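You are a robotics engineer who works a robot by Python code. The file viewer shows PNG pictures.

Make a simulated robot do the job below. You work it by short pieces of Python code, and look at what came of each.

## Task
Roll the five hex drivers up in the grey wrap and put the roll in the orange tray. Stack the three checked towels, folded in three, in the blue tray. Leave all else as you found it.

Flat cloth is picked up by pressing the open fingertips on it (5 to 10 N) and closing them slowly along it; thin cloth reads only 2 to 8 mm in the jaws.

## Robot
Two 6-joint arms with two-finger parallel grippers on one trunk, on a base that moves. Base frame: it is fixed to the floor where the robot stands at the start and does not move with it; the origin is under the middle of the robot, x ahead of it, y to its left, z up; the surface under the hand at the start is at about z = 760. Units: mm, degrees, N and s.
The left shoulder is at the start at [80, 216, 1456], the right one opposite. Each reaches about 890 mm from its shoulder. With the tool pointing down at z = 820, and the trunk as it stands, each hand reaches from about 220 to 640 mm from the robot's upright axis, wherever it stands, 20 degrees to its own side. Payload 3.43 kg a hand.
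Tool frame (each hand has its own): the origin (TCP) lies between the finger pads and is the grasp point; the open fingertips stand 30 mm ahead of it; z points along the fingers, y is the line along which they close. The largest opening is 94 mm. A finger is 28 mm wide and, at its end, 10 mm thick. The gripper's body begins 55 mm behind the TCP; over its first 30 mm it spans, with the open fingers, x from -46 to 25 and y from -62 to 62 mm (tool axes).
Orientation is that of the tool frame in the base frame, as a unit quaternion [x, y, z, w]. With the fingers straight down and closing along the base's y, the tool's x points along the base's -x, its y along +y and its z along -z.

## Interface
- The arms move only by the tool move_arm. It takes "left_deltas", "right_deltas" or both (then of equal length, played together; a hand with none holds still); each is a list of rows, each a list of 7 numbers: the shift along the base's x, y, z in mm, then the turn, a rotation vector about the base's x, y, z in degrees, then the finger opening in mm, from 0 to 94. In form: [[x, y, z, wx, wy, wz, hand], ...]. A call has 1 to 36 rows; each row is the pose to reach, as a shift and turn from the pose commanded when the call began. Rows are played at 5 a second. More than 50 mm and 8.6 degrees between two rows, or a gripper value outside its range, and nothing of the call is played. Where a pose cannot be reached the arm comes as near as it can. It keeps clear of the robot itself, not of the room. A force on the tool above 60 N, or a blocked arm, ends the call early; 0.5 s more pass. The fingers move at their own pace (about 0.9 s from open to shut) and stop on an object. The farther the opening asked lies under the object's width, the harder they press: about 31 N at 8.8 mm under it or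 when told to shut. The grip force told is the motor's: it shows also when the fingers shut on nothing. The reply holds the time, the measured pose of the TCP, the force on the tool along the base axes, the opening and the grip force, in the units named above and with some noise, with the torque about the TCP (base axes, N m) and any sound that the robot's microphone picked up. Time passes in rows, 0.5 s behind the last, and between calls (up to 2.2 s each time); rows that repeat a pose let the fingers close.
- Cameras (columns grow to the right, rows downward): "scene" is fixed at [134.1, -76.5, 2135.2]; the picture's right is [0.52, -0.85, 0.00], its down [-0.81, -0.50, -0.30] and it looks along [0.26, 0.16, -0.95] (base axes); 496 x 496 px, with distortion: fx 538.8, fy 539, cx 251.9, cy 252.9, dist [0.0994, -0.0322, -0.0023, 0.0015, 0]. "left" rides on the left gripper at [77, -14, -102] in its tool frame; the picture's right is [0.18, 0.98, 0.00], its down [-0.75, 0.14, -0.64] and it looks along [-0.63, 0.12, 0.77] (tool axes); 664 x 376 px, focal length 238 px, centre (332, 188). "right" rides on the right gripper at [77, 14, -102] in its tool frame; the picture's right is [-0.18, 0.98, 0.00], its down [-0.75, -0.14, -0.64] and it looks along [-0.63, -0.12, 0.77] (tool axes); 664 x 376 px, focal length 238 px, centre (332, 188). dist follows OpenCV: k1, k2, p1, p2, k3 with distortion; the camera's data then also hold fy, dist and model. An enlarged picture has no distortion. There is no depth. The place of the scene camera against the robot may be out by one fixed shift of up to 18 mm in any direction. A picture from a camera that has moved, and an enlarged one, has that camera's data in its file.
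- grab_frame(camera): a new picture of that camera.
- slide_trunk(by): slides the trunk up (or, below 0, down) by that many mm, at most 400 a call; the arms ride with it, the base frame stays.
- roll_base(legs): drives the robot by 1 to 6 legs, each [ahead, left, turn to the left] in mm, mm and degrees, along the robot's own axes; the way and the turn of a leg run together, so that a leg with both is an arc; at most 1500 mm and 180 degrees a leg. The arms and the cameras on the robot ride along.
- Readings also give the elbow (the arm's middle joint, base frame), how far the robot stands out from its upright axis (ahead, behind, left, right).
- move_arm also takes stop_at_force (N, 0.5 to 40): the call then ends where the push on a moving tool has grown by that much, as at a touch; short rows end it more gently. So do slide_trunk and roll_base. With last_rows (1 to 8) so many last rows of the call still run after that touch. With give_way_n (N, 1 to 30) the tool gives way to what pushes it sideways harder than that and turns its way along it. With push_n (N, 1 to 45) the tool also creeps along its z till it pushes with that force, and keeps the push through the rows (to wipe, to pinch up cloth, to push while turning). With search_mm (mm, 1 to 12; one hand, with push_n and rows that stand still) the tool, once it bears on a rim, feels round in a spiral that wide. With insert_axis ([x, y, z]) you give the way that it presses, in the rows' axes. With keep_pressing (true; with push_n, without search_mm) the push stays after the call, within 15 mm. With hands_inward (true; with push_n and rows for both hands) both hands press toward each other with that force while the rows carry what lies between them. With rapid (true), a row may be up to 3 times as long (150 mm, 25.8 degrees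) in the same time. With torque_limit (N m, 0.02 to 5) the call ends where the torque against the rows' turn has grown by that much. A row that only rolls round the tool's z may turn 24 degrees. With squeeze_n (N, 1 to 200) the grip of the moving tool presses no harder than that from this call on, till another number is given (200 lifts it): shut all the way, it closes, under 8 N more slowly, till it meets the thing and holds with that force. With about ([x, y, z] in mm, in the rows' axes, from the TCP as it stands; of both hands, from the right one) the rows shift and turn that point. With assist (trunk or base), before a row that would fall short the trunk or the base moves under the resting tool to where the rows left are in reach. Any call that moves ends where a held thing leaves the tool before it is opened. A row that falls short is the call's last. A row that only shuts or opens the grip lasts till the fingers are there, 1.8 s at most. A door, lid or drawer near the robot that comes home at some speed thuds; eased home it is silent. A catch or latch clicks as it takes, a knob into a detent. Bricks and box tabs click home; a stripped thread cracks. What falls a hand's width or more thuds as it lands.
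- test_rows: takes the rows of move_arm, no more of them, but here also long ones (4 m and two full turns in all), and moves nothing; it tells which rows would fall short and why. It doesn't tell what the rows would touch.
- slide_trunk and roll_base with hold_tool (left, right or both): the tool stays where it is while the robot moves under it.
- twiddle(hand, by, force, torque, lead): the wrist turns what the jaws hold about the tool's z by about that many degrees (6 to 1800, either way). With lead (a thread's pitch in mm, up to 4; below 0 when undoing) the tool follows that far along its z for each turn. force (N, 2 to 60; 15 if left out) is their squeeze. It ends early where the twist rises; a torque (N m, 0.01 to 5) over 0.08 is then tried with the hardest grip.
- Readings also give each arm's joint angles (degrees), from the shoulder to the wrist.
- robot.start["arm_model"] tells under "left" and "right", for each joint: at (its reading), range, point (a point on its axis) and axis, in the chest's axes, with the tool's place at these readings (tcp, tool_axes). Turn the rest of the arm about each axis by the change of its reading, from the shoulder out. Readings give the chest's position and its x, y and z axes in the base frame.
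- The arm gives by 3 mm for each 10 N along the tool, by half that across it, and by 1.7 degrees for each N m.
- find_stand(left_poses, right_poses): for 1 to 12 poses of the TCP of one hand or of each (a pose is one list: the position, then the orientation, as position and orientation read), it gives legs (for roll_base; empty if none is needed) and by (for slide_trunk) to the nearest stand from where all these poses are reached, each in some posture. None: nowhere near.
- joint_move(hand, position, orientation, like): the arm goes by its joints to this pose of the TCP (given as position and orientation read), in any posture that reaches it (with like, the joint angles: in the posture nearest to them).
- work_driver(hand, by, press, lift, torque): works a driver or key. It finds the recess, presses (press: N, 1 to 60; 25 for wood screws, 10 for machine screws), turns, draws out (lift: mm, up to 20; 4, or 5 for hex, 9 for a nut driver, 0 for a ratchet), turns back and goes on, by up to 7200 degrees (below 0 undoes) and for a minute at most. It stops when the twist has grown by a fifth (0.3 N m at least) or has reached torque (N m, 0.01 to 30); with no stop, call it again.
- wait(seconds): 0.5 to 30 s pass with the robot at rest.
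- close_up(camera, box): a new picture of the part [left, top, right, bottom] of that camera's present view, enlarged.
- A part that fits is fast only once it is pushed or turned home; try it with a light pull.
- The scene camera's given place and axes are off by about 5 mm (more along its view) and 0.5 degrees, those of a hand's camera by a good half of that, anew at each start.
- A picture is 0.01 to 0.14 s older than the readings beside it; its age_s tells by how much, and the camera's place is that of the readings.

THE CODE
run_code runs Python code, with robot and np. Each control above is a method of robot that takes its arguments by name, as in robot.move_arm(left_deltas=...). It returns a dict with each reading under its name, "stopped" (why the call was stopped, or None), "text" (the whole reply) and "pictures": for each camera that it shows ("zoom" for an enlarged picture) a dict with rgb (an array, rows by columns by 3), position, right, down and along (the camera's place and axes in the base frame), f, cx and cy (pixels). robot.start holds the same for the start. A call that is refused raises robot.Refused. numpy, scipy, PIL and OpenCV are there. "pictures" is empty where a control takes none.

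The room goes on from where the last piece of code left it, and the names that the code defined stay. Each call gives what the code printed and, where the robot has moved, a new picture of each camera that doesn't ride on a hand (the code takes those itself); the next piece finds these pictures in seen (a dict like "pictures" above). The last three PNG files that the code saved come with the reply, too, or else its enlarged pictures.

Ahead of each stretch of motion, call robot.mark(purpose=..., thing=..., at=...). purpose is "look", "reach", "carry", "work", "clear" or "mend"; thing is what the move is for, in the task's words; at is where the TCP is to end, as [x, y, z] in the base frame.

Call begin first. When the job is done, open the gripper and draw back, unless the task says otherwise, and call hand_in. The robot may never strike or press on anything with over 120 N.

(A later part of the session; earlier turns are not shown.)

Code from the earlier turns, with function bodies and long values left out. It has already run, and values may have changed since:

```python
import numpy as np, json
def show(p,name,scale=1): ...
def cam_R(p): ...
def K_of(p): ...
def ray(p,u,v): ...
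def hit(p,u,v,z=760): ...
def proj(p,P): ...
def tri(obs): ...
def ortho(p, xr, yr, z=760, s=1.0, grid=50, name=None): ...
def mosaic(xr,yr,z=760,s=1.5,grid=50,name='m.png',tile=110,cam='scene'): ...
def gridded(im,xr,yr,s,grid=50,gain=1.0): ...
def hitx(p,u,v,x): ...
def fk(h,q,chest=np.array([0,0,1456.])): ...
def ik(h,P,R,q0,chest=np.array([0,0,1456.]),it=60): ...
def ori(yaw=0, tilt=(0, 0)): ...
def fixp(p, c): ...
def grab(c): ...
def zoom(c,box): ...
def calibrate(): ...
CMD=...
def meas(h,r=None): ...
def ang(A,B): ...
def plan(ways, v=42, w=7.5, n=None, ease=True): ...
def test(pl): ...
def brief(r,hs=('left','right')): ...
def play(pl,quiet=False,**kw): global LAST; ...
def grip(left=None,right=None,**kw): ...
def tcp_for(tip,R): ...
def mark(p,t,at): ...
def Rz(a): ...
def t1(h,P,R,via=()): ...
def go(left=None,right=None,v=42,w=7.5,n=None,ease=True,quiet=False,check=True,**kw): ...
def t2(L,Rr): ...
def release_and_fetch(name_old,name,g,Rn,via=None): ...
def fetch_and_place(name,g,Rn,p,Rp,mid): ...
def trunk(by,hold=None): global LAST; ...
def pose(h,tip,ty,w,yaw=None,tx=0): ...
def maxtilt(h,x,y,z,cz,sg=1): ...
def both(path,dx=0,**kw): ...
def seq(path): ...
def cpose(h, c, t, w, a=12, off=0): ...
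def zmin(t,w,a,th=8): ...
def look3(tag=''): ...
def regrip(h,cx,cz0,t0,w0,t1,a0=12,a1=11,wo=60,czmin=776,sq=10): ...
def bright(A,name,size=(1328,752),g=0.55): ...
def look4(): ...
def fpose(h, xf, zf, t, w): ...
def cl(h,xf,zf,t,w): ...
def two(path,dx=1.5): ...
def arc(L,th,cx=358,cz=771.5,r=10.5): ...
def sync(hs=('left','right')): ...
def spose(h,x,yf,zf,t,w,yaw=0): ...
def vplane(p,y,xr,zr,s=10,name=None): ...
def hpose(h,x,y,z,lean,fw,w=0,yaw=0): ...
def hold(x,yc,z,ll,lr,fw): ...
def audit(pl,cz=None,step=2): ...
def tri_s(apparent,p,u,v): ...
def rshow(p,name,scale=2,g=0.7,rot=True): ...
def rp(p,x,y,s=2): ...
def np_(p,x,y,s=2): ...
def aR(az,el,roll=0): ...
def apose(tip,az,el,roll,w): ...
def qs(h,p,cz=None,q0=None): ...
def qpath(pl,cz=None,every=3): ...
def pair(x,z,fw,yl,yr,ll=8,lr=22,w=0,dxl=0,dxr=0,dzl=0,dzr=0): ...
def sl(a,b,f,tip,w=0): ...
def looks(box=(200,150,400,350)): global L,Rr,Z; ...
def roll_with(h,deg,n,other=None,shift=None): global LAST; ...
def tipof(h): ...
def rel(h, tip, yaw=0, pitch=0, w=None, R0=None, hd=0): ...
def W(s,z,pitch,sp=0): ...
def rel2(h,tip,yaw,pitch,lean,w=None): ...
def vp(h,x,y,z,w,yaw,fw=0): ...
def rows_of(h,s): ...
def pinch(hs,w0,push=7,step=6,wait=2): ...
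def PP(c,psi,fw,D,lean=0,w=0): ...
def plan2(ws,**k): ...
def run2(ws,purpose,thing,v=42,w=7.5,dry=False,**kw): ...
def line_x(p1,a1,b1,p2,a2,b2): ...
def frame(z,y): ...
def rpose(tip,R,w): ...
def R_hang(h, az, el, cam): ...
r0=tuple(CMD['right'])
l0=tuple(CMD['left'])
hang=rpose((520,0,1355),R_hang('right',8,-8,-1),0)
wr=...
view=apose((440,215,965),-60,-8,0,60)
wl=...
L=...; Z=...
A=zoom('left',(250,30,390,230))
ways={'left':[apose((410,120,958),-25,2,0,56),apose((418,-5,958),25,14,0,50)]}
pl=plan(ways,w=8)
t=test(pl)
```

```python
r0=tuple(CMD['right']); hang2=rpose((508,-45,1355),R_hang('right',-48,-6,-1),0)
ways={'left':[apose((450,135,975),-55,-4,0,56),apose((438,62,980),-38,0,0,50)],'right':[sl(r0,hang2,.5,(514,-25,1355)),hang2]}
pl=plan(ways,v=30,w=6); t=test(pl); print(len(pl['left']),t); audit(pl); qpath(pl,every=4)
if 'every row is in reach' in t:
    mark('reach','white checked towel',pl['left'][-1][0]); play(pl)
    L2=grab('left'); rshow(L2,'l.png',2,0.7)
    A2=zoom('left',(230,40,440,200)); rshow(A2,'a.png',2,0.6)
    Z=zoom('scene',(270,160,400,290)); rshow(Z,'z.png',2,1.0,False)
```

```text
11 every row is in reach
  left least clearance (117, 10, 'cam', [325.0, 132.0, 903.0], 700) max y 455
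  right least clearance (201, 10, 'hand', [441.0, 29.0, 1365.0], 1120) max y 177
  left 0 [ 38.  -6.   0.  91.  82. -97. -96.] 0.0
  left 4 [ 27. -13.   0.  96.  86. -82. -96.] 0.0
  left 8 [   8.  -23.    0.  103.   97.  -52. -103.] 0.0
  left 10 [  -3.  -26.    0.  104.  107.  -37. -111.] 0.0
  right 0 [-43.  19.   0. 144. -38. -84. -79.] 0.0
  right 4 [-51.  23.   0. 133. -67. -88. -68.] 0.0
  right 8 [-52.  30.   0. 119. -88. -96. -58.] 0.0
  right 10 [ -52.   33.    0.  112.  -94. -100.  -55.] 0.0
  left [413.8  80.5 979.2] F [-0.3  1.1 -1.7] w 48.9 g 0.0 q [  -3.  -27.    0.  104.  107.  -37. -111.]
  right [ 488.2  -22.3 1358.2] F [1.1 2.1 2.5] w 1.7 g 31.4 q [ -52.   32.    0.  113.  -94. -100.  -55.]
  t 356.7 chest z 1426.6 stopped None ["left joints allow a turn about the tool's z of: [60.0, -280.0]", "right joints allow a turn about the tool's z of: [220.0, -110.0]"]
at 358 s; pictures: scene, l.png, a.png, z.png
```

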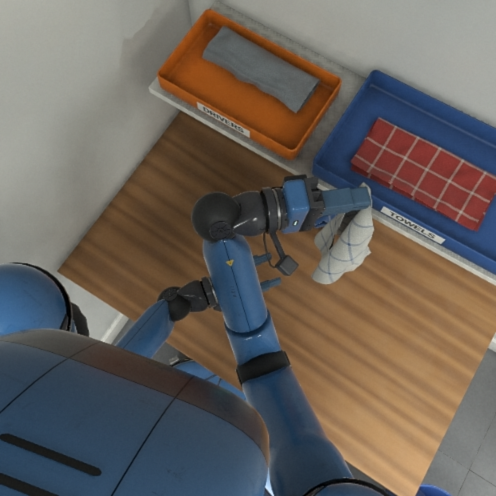

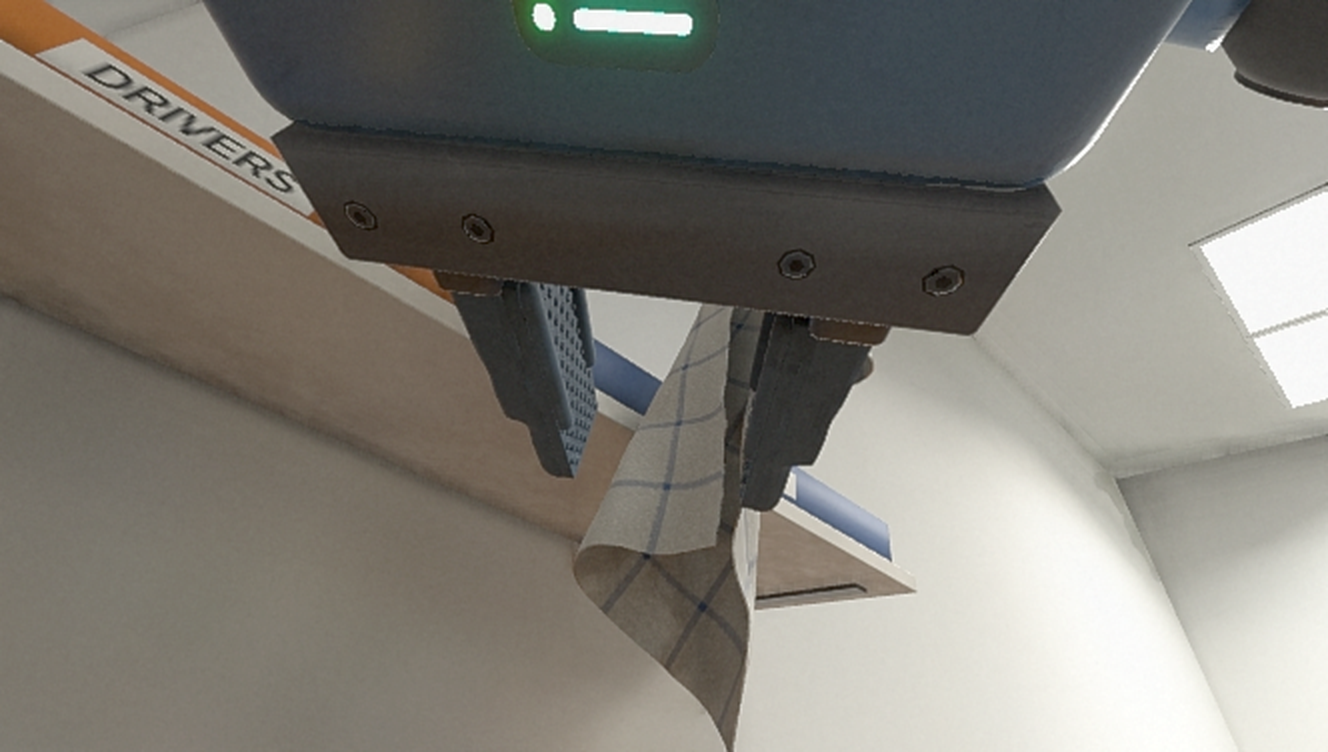

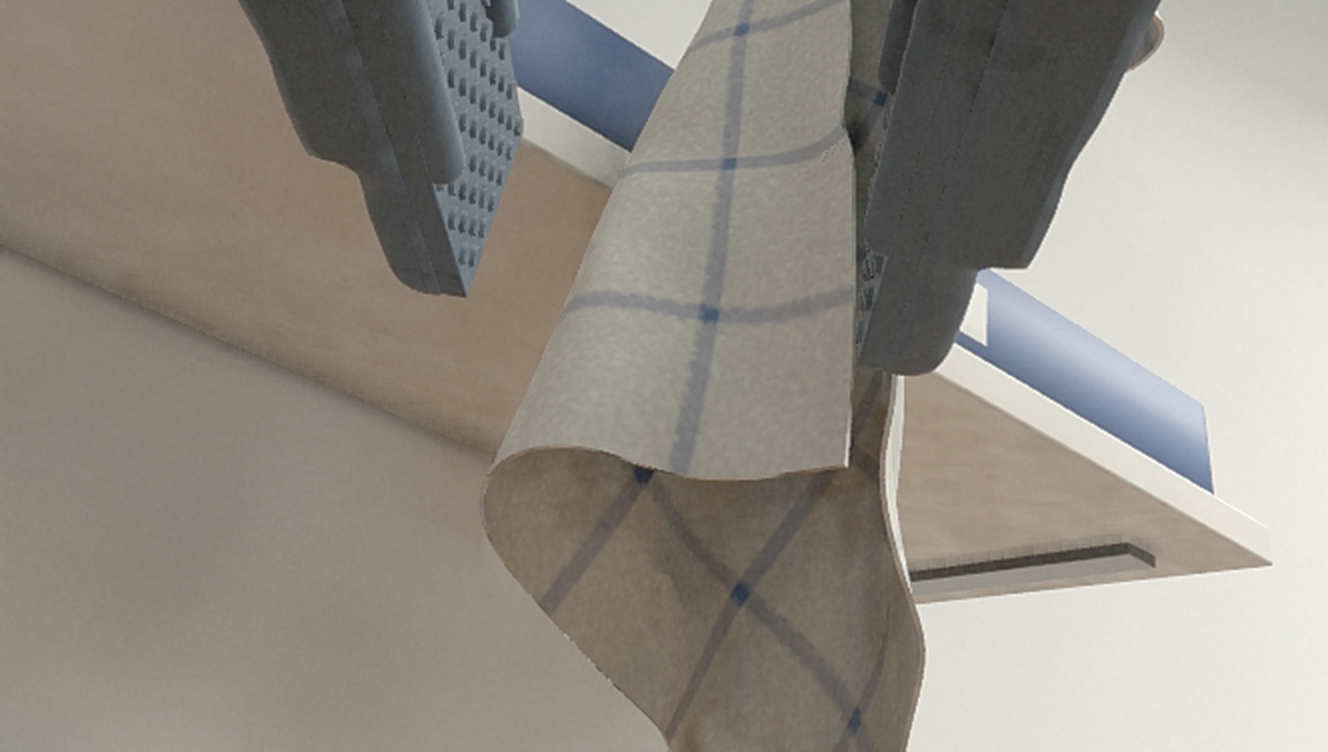

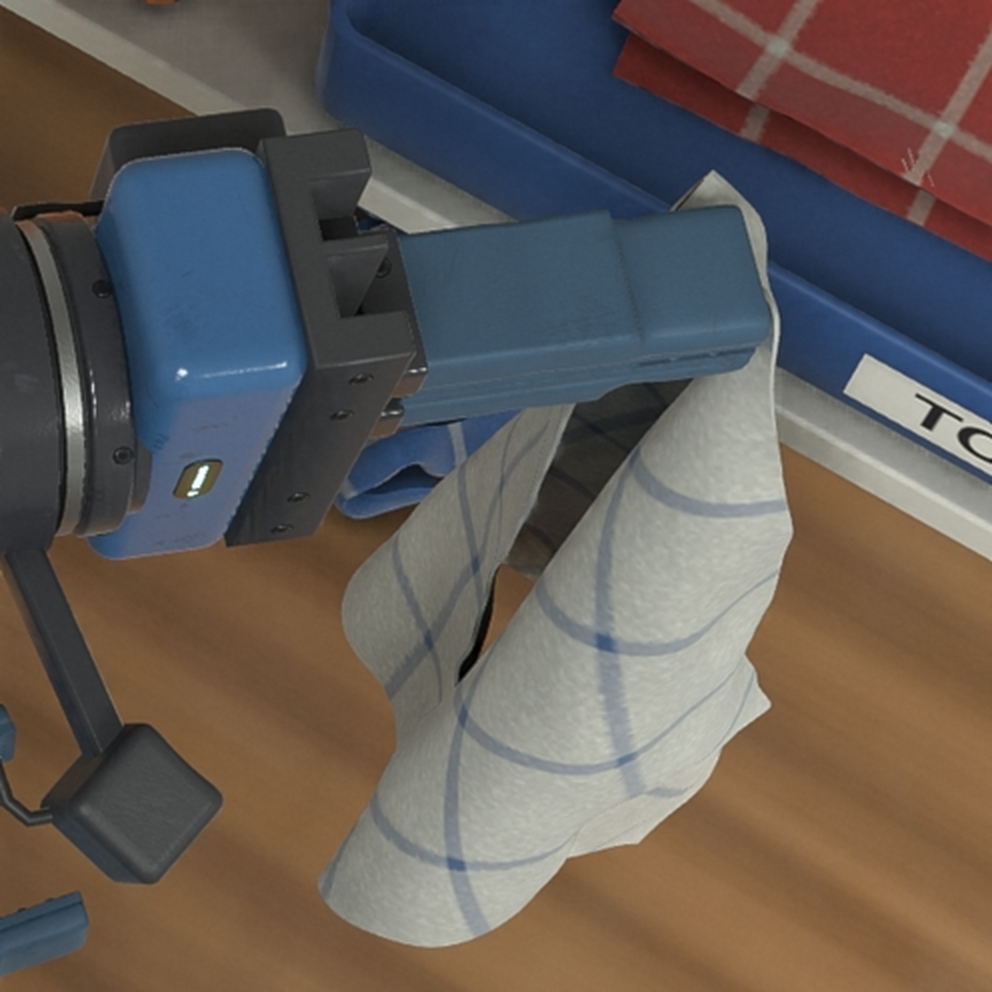

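```python
P,R=meas('left')
X1,e=tri([rp(A2,684,475),np_(Z,390,695)]); print('low stripe',X1,e)
X2,e=tri([rp(A2,709,315),np_(Z,429,640)]); print('cross',X2,e)
X3,e=tri([rp(A2,730,163),np_(Z,476,565)]); print('cross2',X3,e)
p,u,v=rp(A2,847,467); r=ray(p,u,v); o=np.array(p['position'])
for t in range(190,260,10):
    X=o+r*t; q=proj(Z,X[None])[0]*2; print(t,X,round(np.linalg.norm(X-X1)),round(np.linalg.norm(X-X2)),q)
```

```text
low stripe [522.2  -4.3 985.3] [0.22046453940113483, 0.22046453940114932]
cross [ 528.4   -7.8 1026.1] [0.03019333210348671, 0.030193332103467238]
cross2 [ 536.1  -11.  1075.6] [0.04941739732155882, 0.04941739732157116]
190 [456.1  10.6 970.3] 69 93 [227.7 868.3]
200 [463.    4.2 973.8] 61 85 [259.4 856.8]
210 [469.9  -2.1 977.3] 53 76 [291.2 845.2]
220 [476.8  -8.5 980.8] 46 69 [323.3 833.6]
230 [483.7 -14.8 984.3] 40 62 [355.4 822. ]
240 [490.6 -21.2 987.8] 36 55 [387.7 810.3]
250 [497.5 -27.5 991.2] 34 51 [420.1 798.5]
at 358 s; pictures: none, as the robot has not moved
```

```python
g=apose((511,-16,990),-13,-22,0,42)
pre=apose(np.array((511,-16,990))-48*g[1][:,2],-17,-21,0,44)
mid=apose((448,35,992),-32,-14,0,48)
pl=plan({'left':[mid,pre]},v=28,w=6); t=test(pl); print(len(pl['left']),t,test(plan({'left':[mid,pre,g]}))); qpath(pl,every=2)
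if 'every row is in reach' in t:
    mark('reach','white checked towel',g[0]); play(pl)
    A3=zoom('left',(230,40,440,200)); rshow(A3,'a.png',2,0.6)
```

```text
7 every row is in reach every row is in reach
  left 0 [  -6.  -27.    0.  107.  102.  -32. -106.] 0.0
  left 2 [-17. -28.   0. 116.  56. -19. -58.] 0.0
  left 4 [-32. -24.   0. 119. -18. -24.  20.] 0.0
  left 6 [-41. -19.   0. 119. -37. -39.  40.] 0.0
  left [ 440.1    2.4 1017.8] F [ 0.1  2.6 -0.7] w 42.9 g 0.1 q [-42. -19.   0. 119. -38. -40.  40.]
  t 360.3 chest z 1426.6 stopped None ["left joints allow a turn about the tool's z of: [210.0, -130.0]"]
at 361 s; pictures: scene, a.png
```

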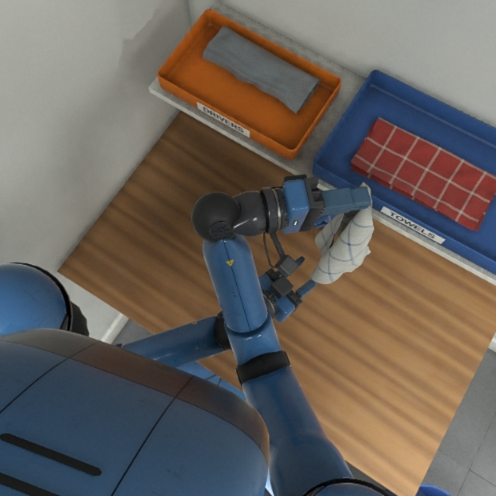

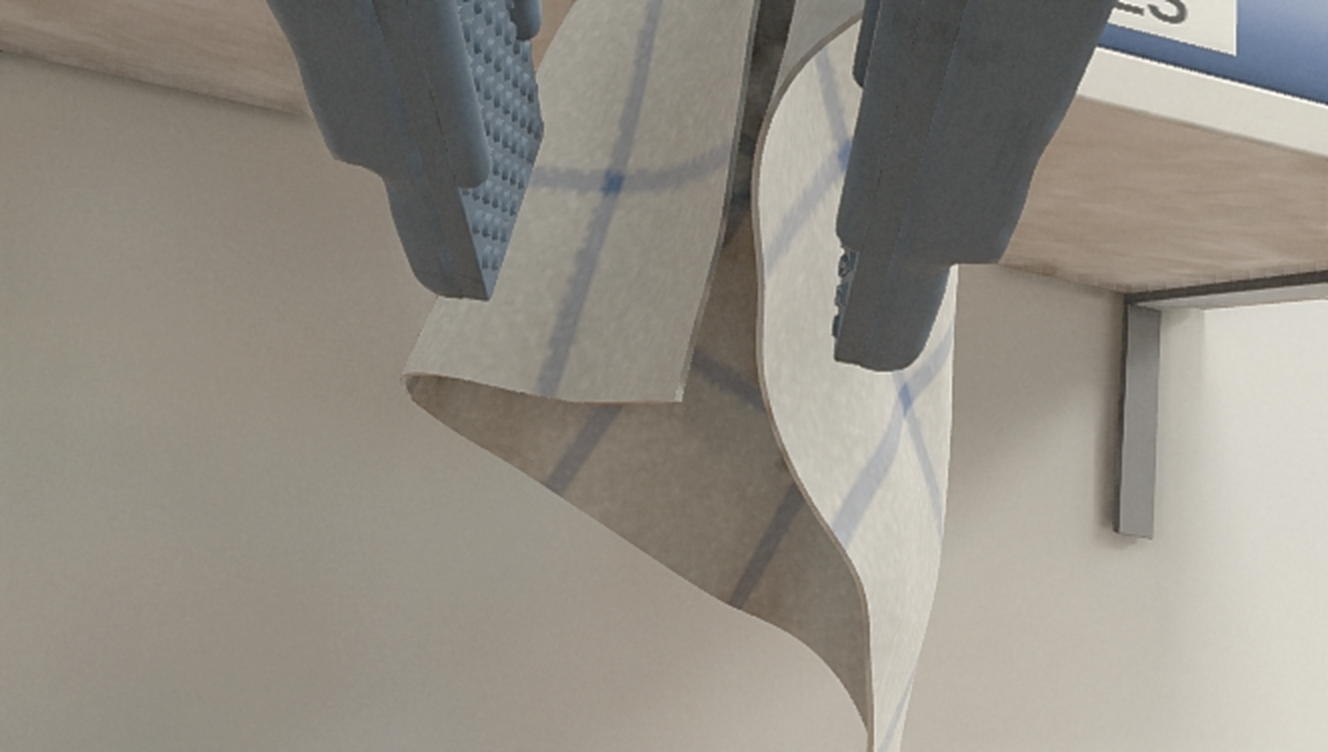

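```python
P,R=g[0],g[1]
for nm,a,c in [('corner',(847,467),(682,401)),('low stripe',(684,475),(548,396)),('cross',(709,315),(613,182)),('vert stripe',(853,292),(732,150))]:
    X,e=tri([rp(A2,*a),rp(A3,*c)]); print(nm,X,np.round(e,1),R.T@(X-P))
# other edge: sample rays against the earlier silhouette plane
for c in [(760,290),(835,540),(760,150)]:
    print(c,line_x(A2,rp(A2,882,470),rp(A2,912,590),A3,rp(A3,*c),rp(A3,*c))[0])
```

```text
corner [486.1 -16.1 986.6] [1.4 1.4] [12.3 -5.7  8.8]
low stripe [516.9  -0.2 984.2] [1.3 1.3] [ 4.5 16.8 34.2]
cross [ 524.5   -4.8 1024.3] [0.7 0.7] [-35.8  14.   27. ]
vert stripe [ 491.   -18.4 1026.7] [0.9 0.9] [-26.9  -6.9  -1.3]
(760, 290) [ 494.   -26.8 1006.7]
(835, 540) [493.7 -44.2 972. ]
(760, 150) [ 503.4  -25.8 1031.7]
at 361 s; pictures: none, as the robot has not moved
```

```python
tip=np.array((511,-16,990))+g[1]@[4,2,0]
g2=rpose(tip,g[1],32)
go(left=[rpose(tip-22*g[1][:,2],g[1],32),g2],v=18)
A4=zoom('left',(230,40,440,200)); rshow(A4,'a.png',2,0.6)
```

```text
left [482.4  -8.  997.3] F [ 0.2  1.5 -1.9] w 32.9 g 0.1 q [-40. -12.   0. 110. -40. -40.  44.]
  t 362.3 chest z 1426.6 stopped None ["left joints allow a turn about the tool's z of: [210.0, -130.0]"]
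at 363 s; pictures: scene, a.png
```

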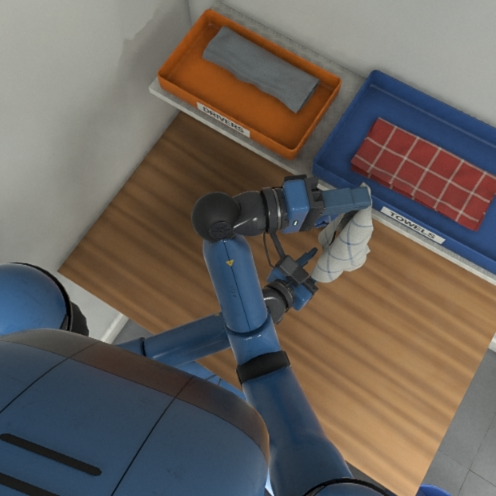

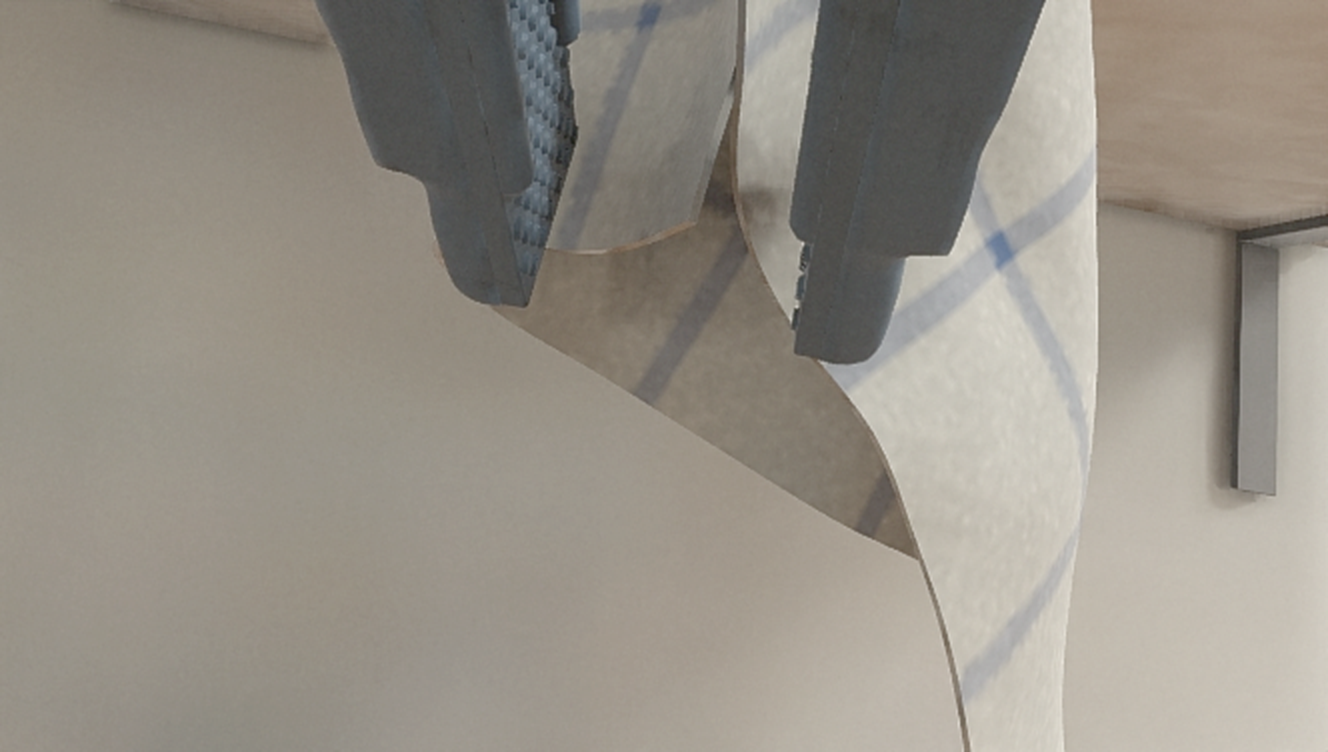

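```python
grip(left=0)
A4=zoom('left',(230,40,440,200)); rshow(A4,'a.png',2,0.6)
print(tipof('left'),tipof('right'),np.linalg.norm(tipof('left')-tipof('right')))
B4=zoom('right',(250,60,560,220)); rshow(B4,'b.png',2,0.9)
```

```text
left [482.5  -7.8 997.1] F [ 0.1  1.3 -2. ] w 2.6 g 30.6 q [-40. -12.   0. 110. -40. -40.  44.]
  t 364.2 chest z 1426.6 stopped None ["left joints allow a turn about the tool's z of: [210.0, -130.0]"]
[510.  -13.7 986.3] [ 508.  -45. 1355.] 370.0390429063628
at 365 s; pictures: scene, a.png, b.png
```

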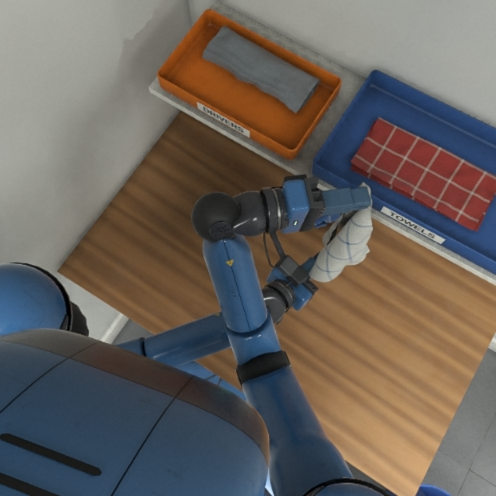

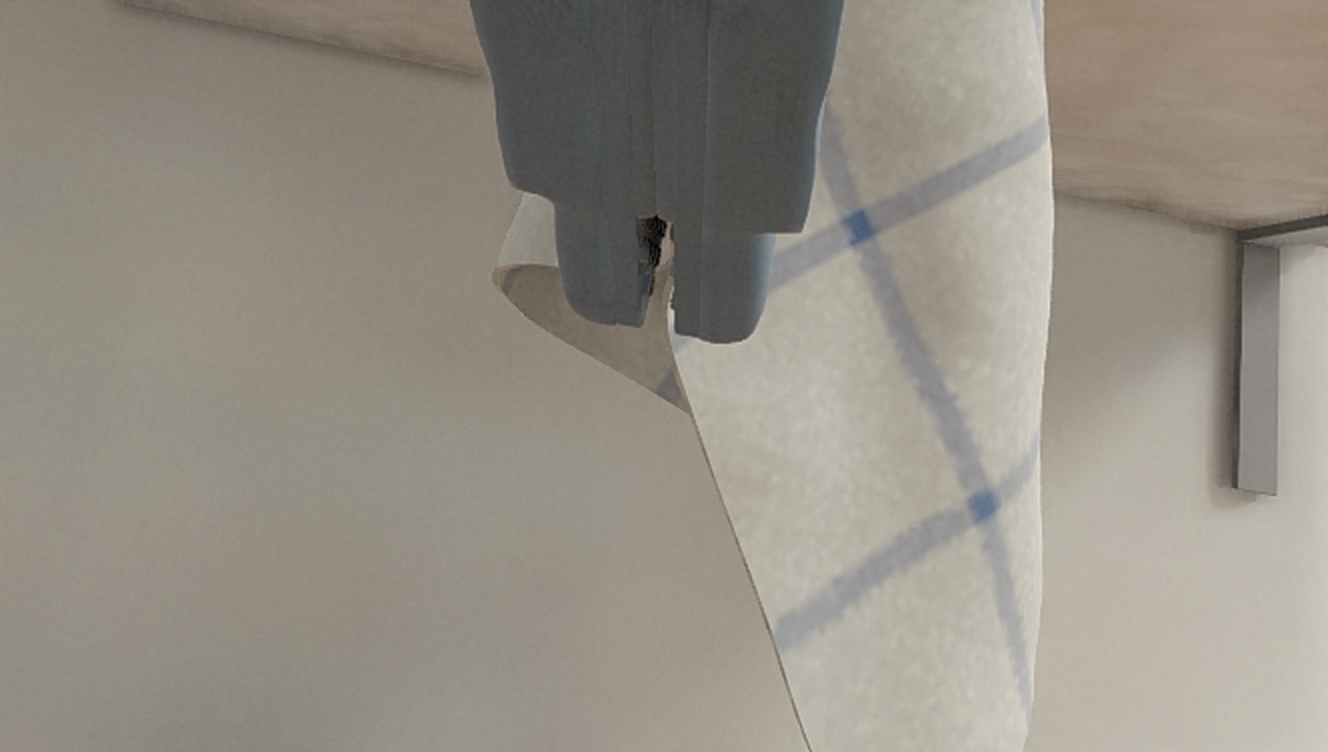

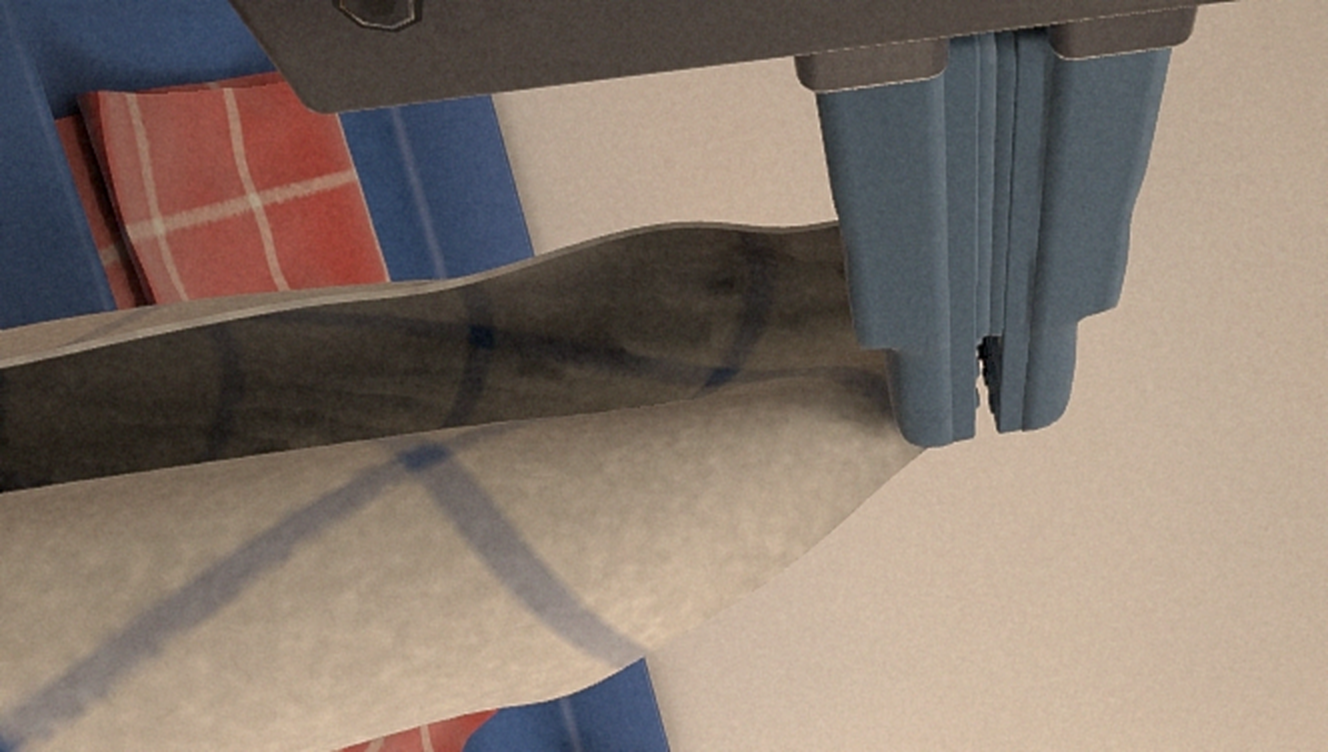

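```python
mark('work','white checked towel',CMD['left'][0]+[-25,55,25])
go(left=[apose((485,42,1008),-24,-27,-4,0)],v=28)
A4=zoom('left',(200,10,470,220)); rshow(A4,'a.png',2,0.6)
Z=zoom('scene',(270,160,400,290)); rshow(Z,'z.png',2,1.0,False)
```

```text
left [ 459.6   53.  1021.5] F [ 1.1 -0.3 -1.8] w 2.6 g 31.1 q [-22. -20.   0. 124.   2. -41.  -6.]
  t 366.2 chest z 1426.6 stopped None ["left joints allow a turn about the tool's z of: [160.0, -180.0]"]
at 368 s; pictures: scene, a.png, z.png
```

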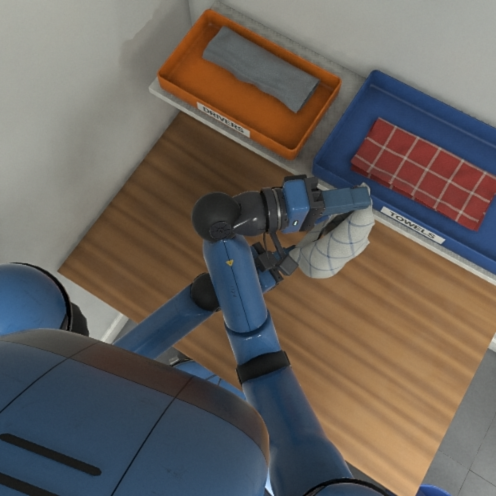

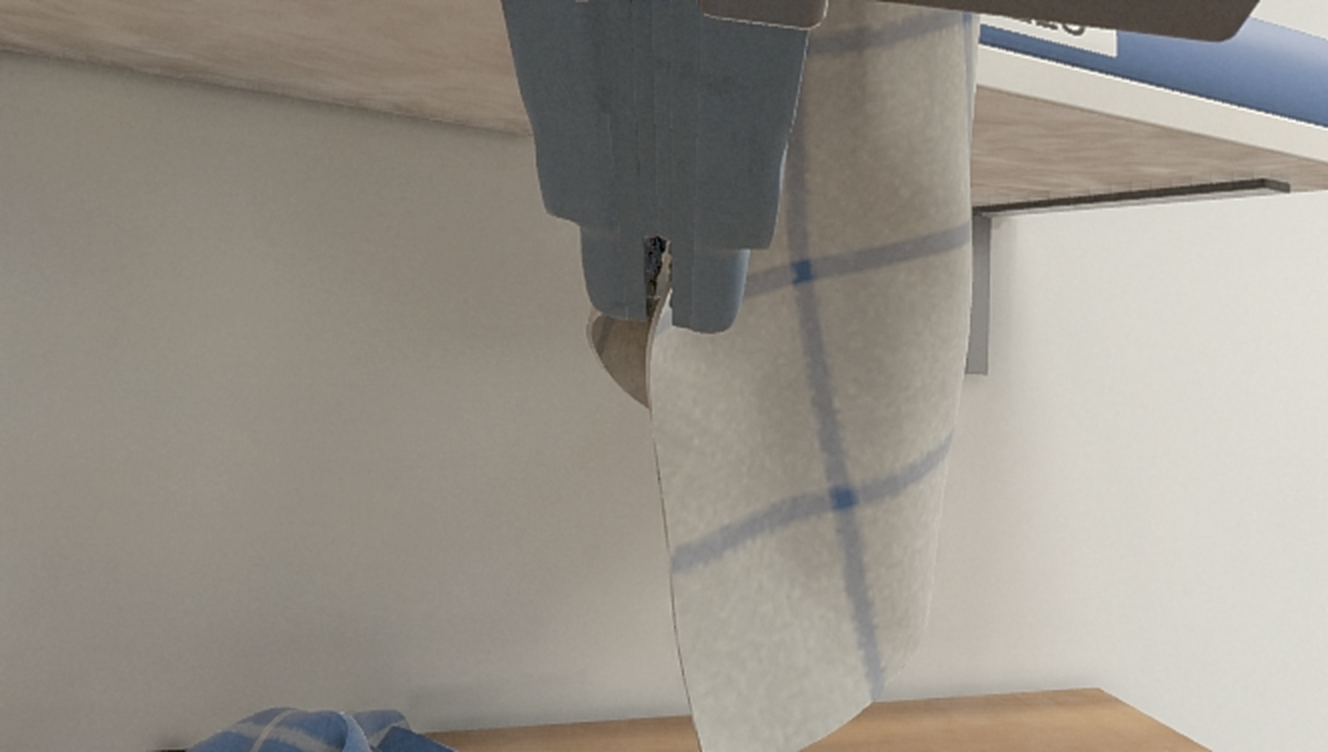

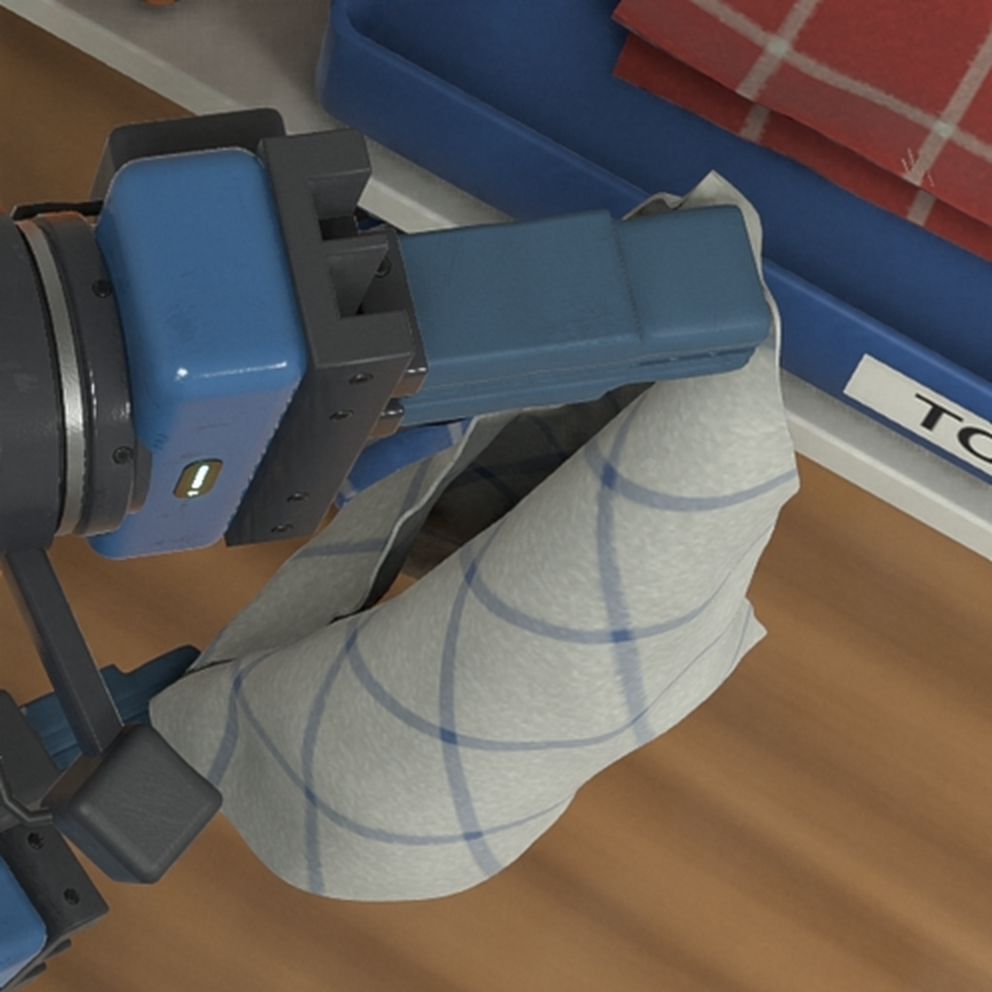

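```python
mark('mend','white checked towel',g2[0])
tip0=np.array([510,-13.7,986.3])
g3=apose(tip0+[-12,4,-1],-11,-12,0,26)
go(left=[apose(tip0,-13,-22,0,0),apose(tip0,-13,-22,0,26),g3],v=[28,20,10])
A5=zoom('left',(230,40,440,200)); rshow(A5,'a.png',2,0.6)
Z=zoom('scene',(270,200,380,300)); rshow(Z,'z.png',2,1.0,False)
```

```text
left [468.3  -4.6 990.8] F [ 0.2  1.4 -2. ] w 25.6 g 0.0 q [-44. -14.   0. 105. -67. -35.  70.]
  t 369.4 chest z 1426.6 stopped None ["left joints allow a turn about the tool's z of: [240.0, -100.0]"]
at 372 s; pictures: scene, a.png, z.png
```

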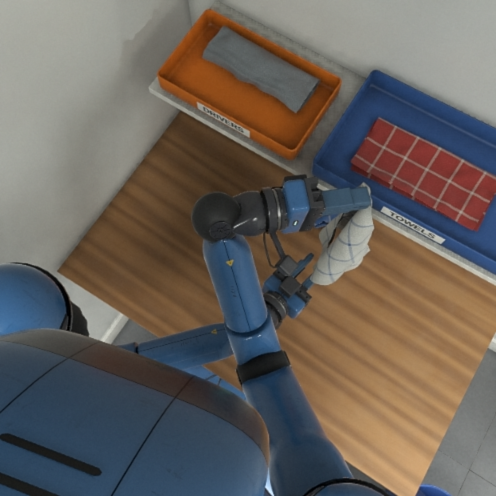

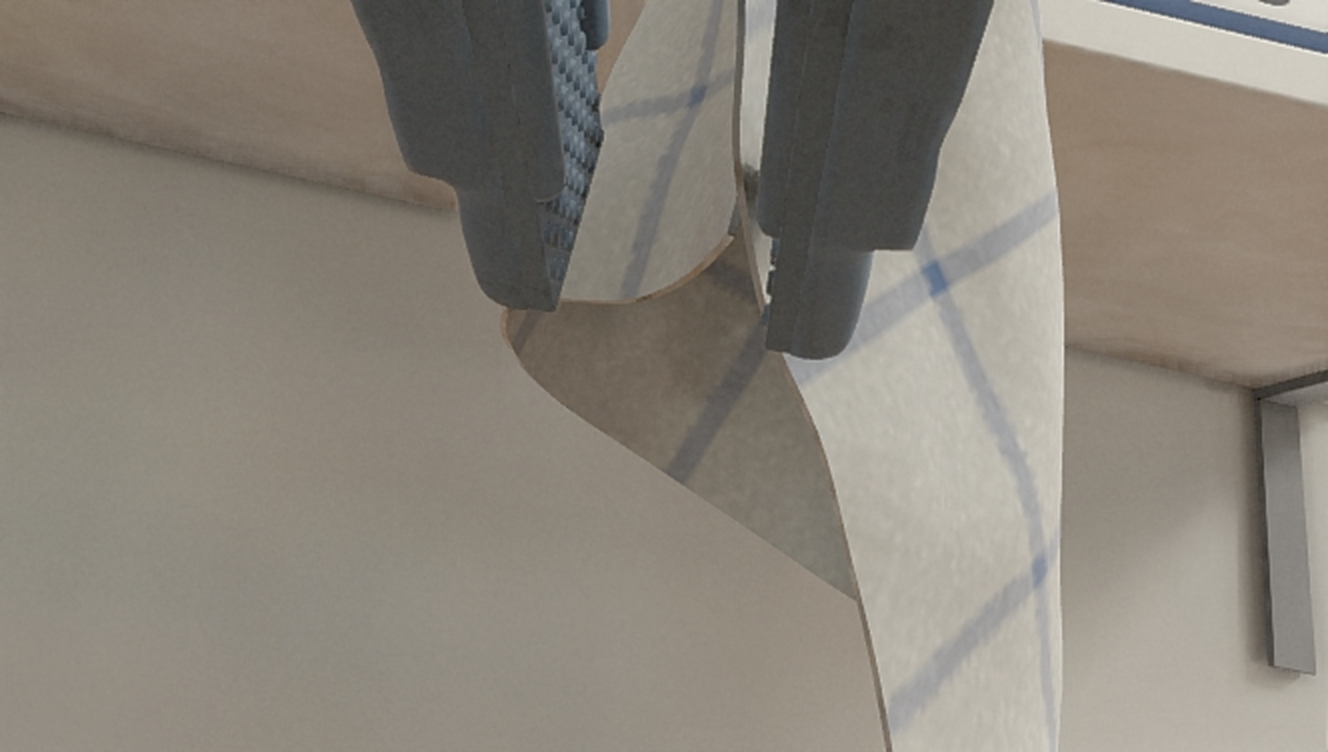

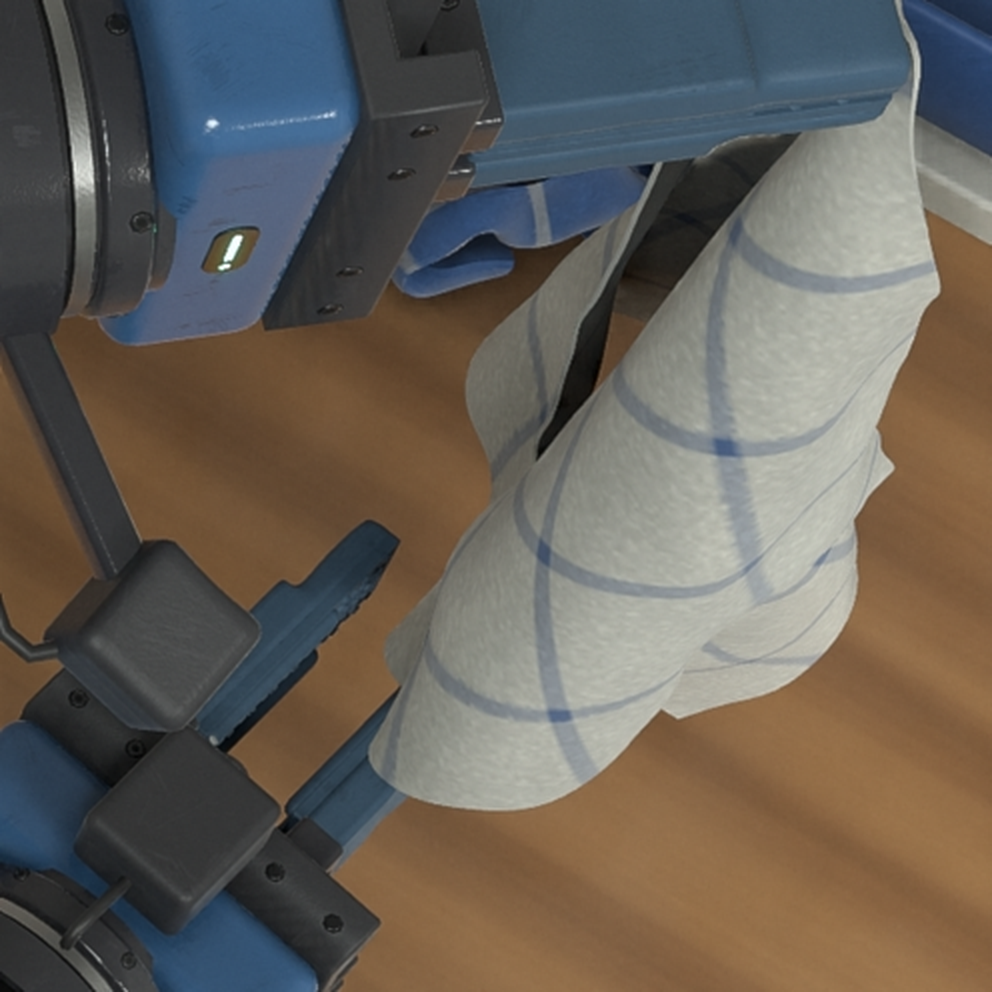

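```python
g4=apose(tip0+[-36,14,-18],-10,-5,0,26)
go(left=[g4],v=20)
A6=zoom('left',(230,40,440,200)); rshow(A6,'a.png',2,0.6)
Z=zoom('scene',(285,225,345,285)); rshow(Z,'z.png',2,1.0,False)
```

```text
left [443.7   5.4 970.4] F [ 0.6  1.  -1. ] w 25.6 g 0.1 q [-47. -17.   0.  99. -92. -37.  97.]
  t 374.1 chest z 1426.6 stopped None ["left joints allow a turn about the tool's z of: [270.0, -70.0]"]
at 374 s; pictures: scene, a.png, z.png
```

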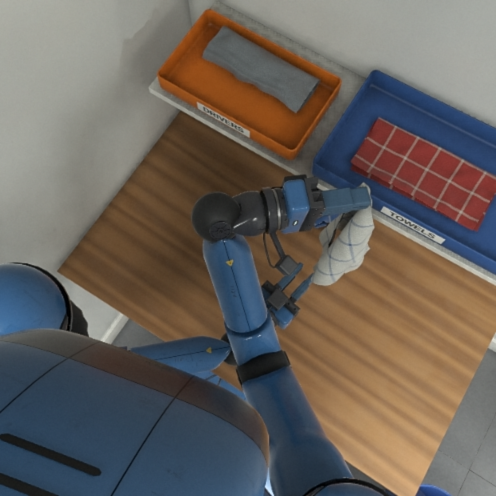

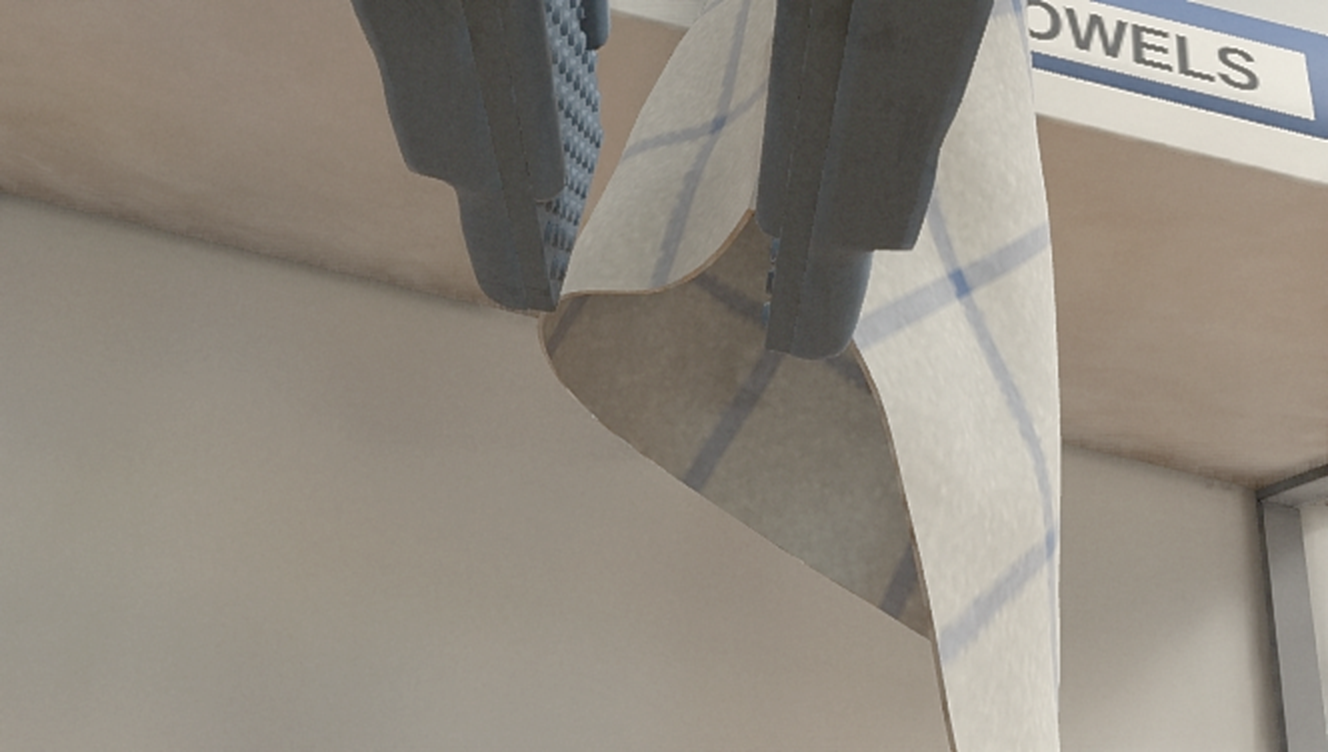

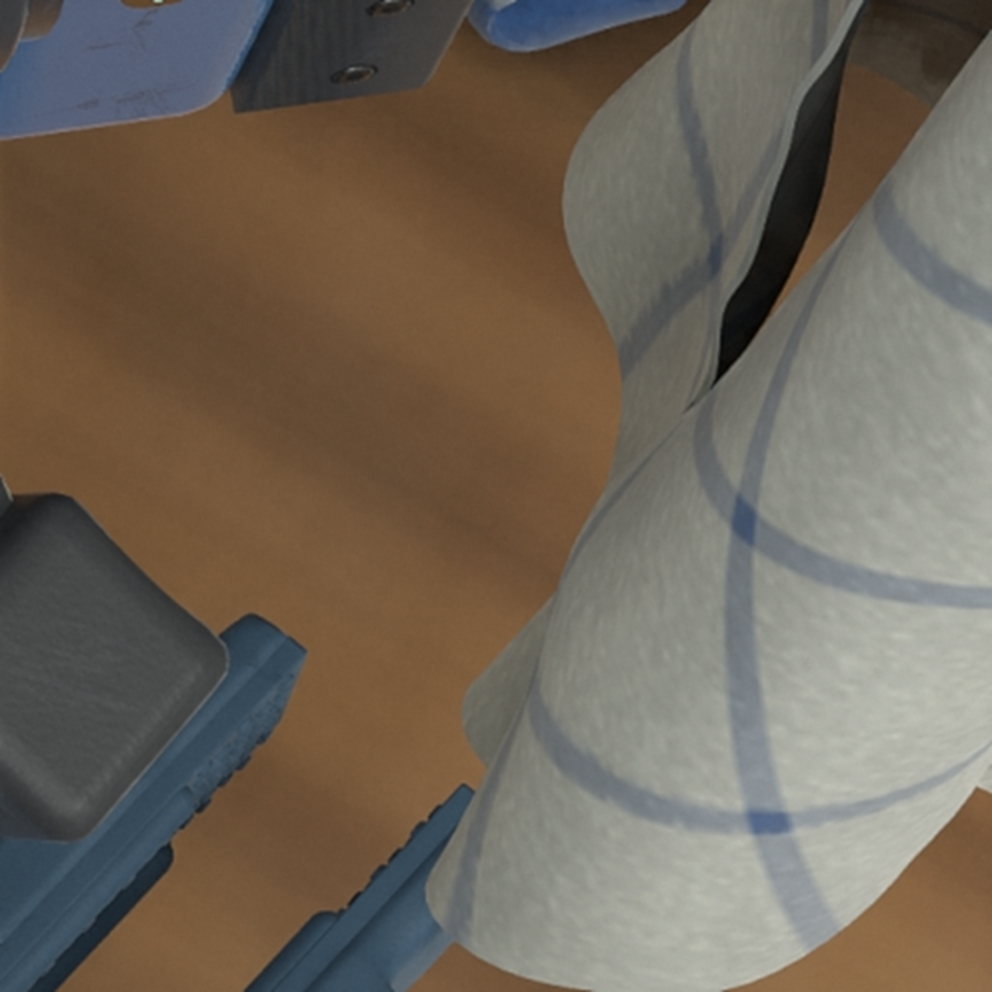

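```python
X1,e=tri([rp(A6,660,288),np_(Z,623,367)]); print('low stripe',X1,e)
X2,e=tri([rp(A6,718,125),np_(Z,714,262)]); print('cross',X2,e)
p,u,v=rp(A6,752,210); r=ray(p,u,v); o=np.array(p['position'])
for t in range(170,215,6):
    X=o+r*t; print(t,X,round(np.linalg.norm(X-X1)),round(np.linalg.norm(X-X2)),proj(Z,X[None])[0]*2)
for nm,a,b in[('corner',(732,237),(752,210)),('o cross',(935,278),(958,285)),('o end1',(800,375),(858,337)),('o end2',(890,720),(942,650)),('o cross2',(1040,570),(1052,542))]:
    print(nm,tri([rp(A5,*a),rp(A6,*b)]))
from scipy.optimize import least_squares
rs=[ray(*rp(A6,*q)) for q in[(858,337),(942,650),(1052,542),(958,285)]]
def res(t):
    X=[o+r*a for r,a in zip(rs,t)];d=lambda i,j:np.linalg.norm(X[i]-X[j])
    return [d(0,1)-49.5,d(2,3)-49.5,d(0,3)-37,d(1,2)-37,d(0,2)-61.5,d(1,3)-61.5]
s=least_squares(res,[190,200,225,215]); print(s.fun.round(1)); print(np.array([o+r*a for r,a in zip(rs,s.x)]))
```

```text
low stripe [532.9  -3.1 985.1] [0.2810075695239497, 0.2810075695239241]
cross [ 537.7   -8.5 1025.5] [0.3283418922815131, 0.3283418922815073]
170 [485.7 -10.9 981.2] 48 68 [494.4 686.9]
176 [491.  -11.6 983.9] 43 63 [521.  651.9]
182 [496.3 -12.4 986.6] 38 57 [547.6 616.7]
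188 [501.6 -13.1 989.3] 33 51 [574.3 581.5]
194 [506.9 -13.9 992.1] 29 46 [601.1 546.2]
200 [512.2 -14.6 994.8] 26 40 [627.9 510.8]
206 [517.5 -15.4 997.5] 23 35 [654.8 475.3]
212 [ 522.8  -16.1 1000.3] 22 30 [681.8 439.7]
corner (array([491.3, -13.9, 984.3]), [2.2059681205005606, 2.205968120500626])
o cross (array([526.3, -56.5, 996.9]), [1.0367379461979893, 1.0367379461979878])
o end1 (array([495.6, -29.9, 969.7]), [1.5860992632069537, 1.586099263207194])
o end2 (array([517.2, -52.6, 933.2]), [1.7837432738455163, 1.7837432738455359])
o cross2 (array([536.1, -79.8, 957.2]), [0.519089686471688, 0.5190896864716409])
[ 0.7 -1.2 -0.2  0.4  0.1  0.1]
[[506.3 -34.2 973.9]
 [526.7 -57.9 934.6]
 [541.2 -82.6 958.6]
 [524.7 -57.  996.2]]
at 374 s; pictures: none, as the robot has not moved
```

```python
g5=apose((517,-4.5,988),-5,8,0,24)
lo=apose((503,-2,960),-6,5,0,24)
mark('mend','white checked towel',g5[0])
go(left=[lo,g5],v=14,w=5)
A7=zoom('left',(230,40,440,200)); rshow(A7,'a.png',2,0.6)
Z=zoom('scene',(285,225,345,285)); rshow(Z,'z.png',2,1.0,False)
```

```text
left [486.8  -2.5 983.7] F [-1.3  2.2 -4.1] w 25.6 g 0.1 q [ -44.   -8.    0.   86. -115.  -44.  117.]
  t 376.1 chest z 1426.6 stopped None ["left joints allow a turn about the tool's z of: [290.0, -50.0]"]
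at 377 s; pictures: scene, a.png, z.png
```

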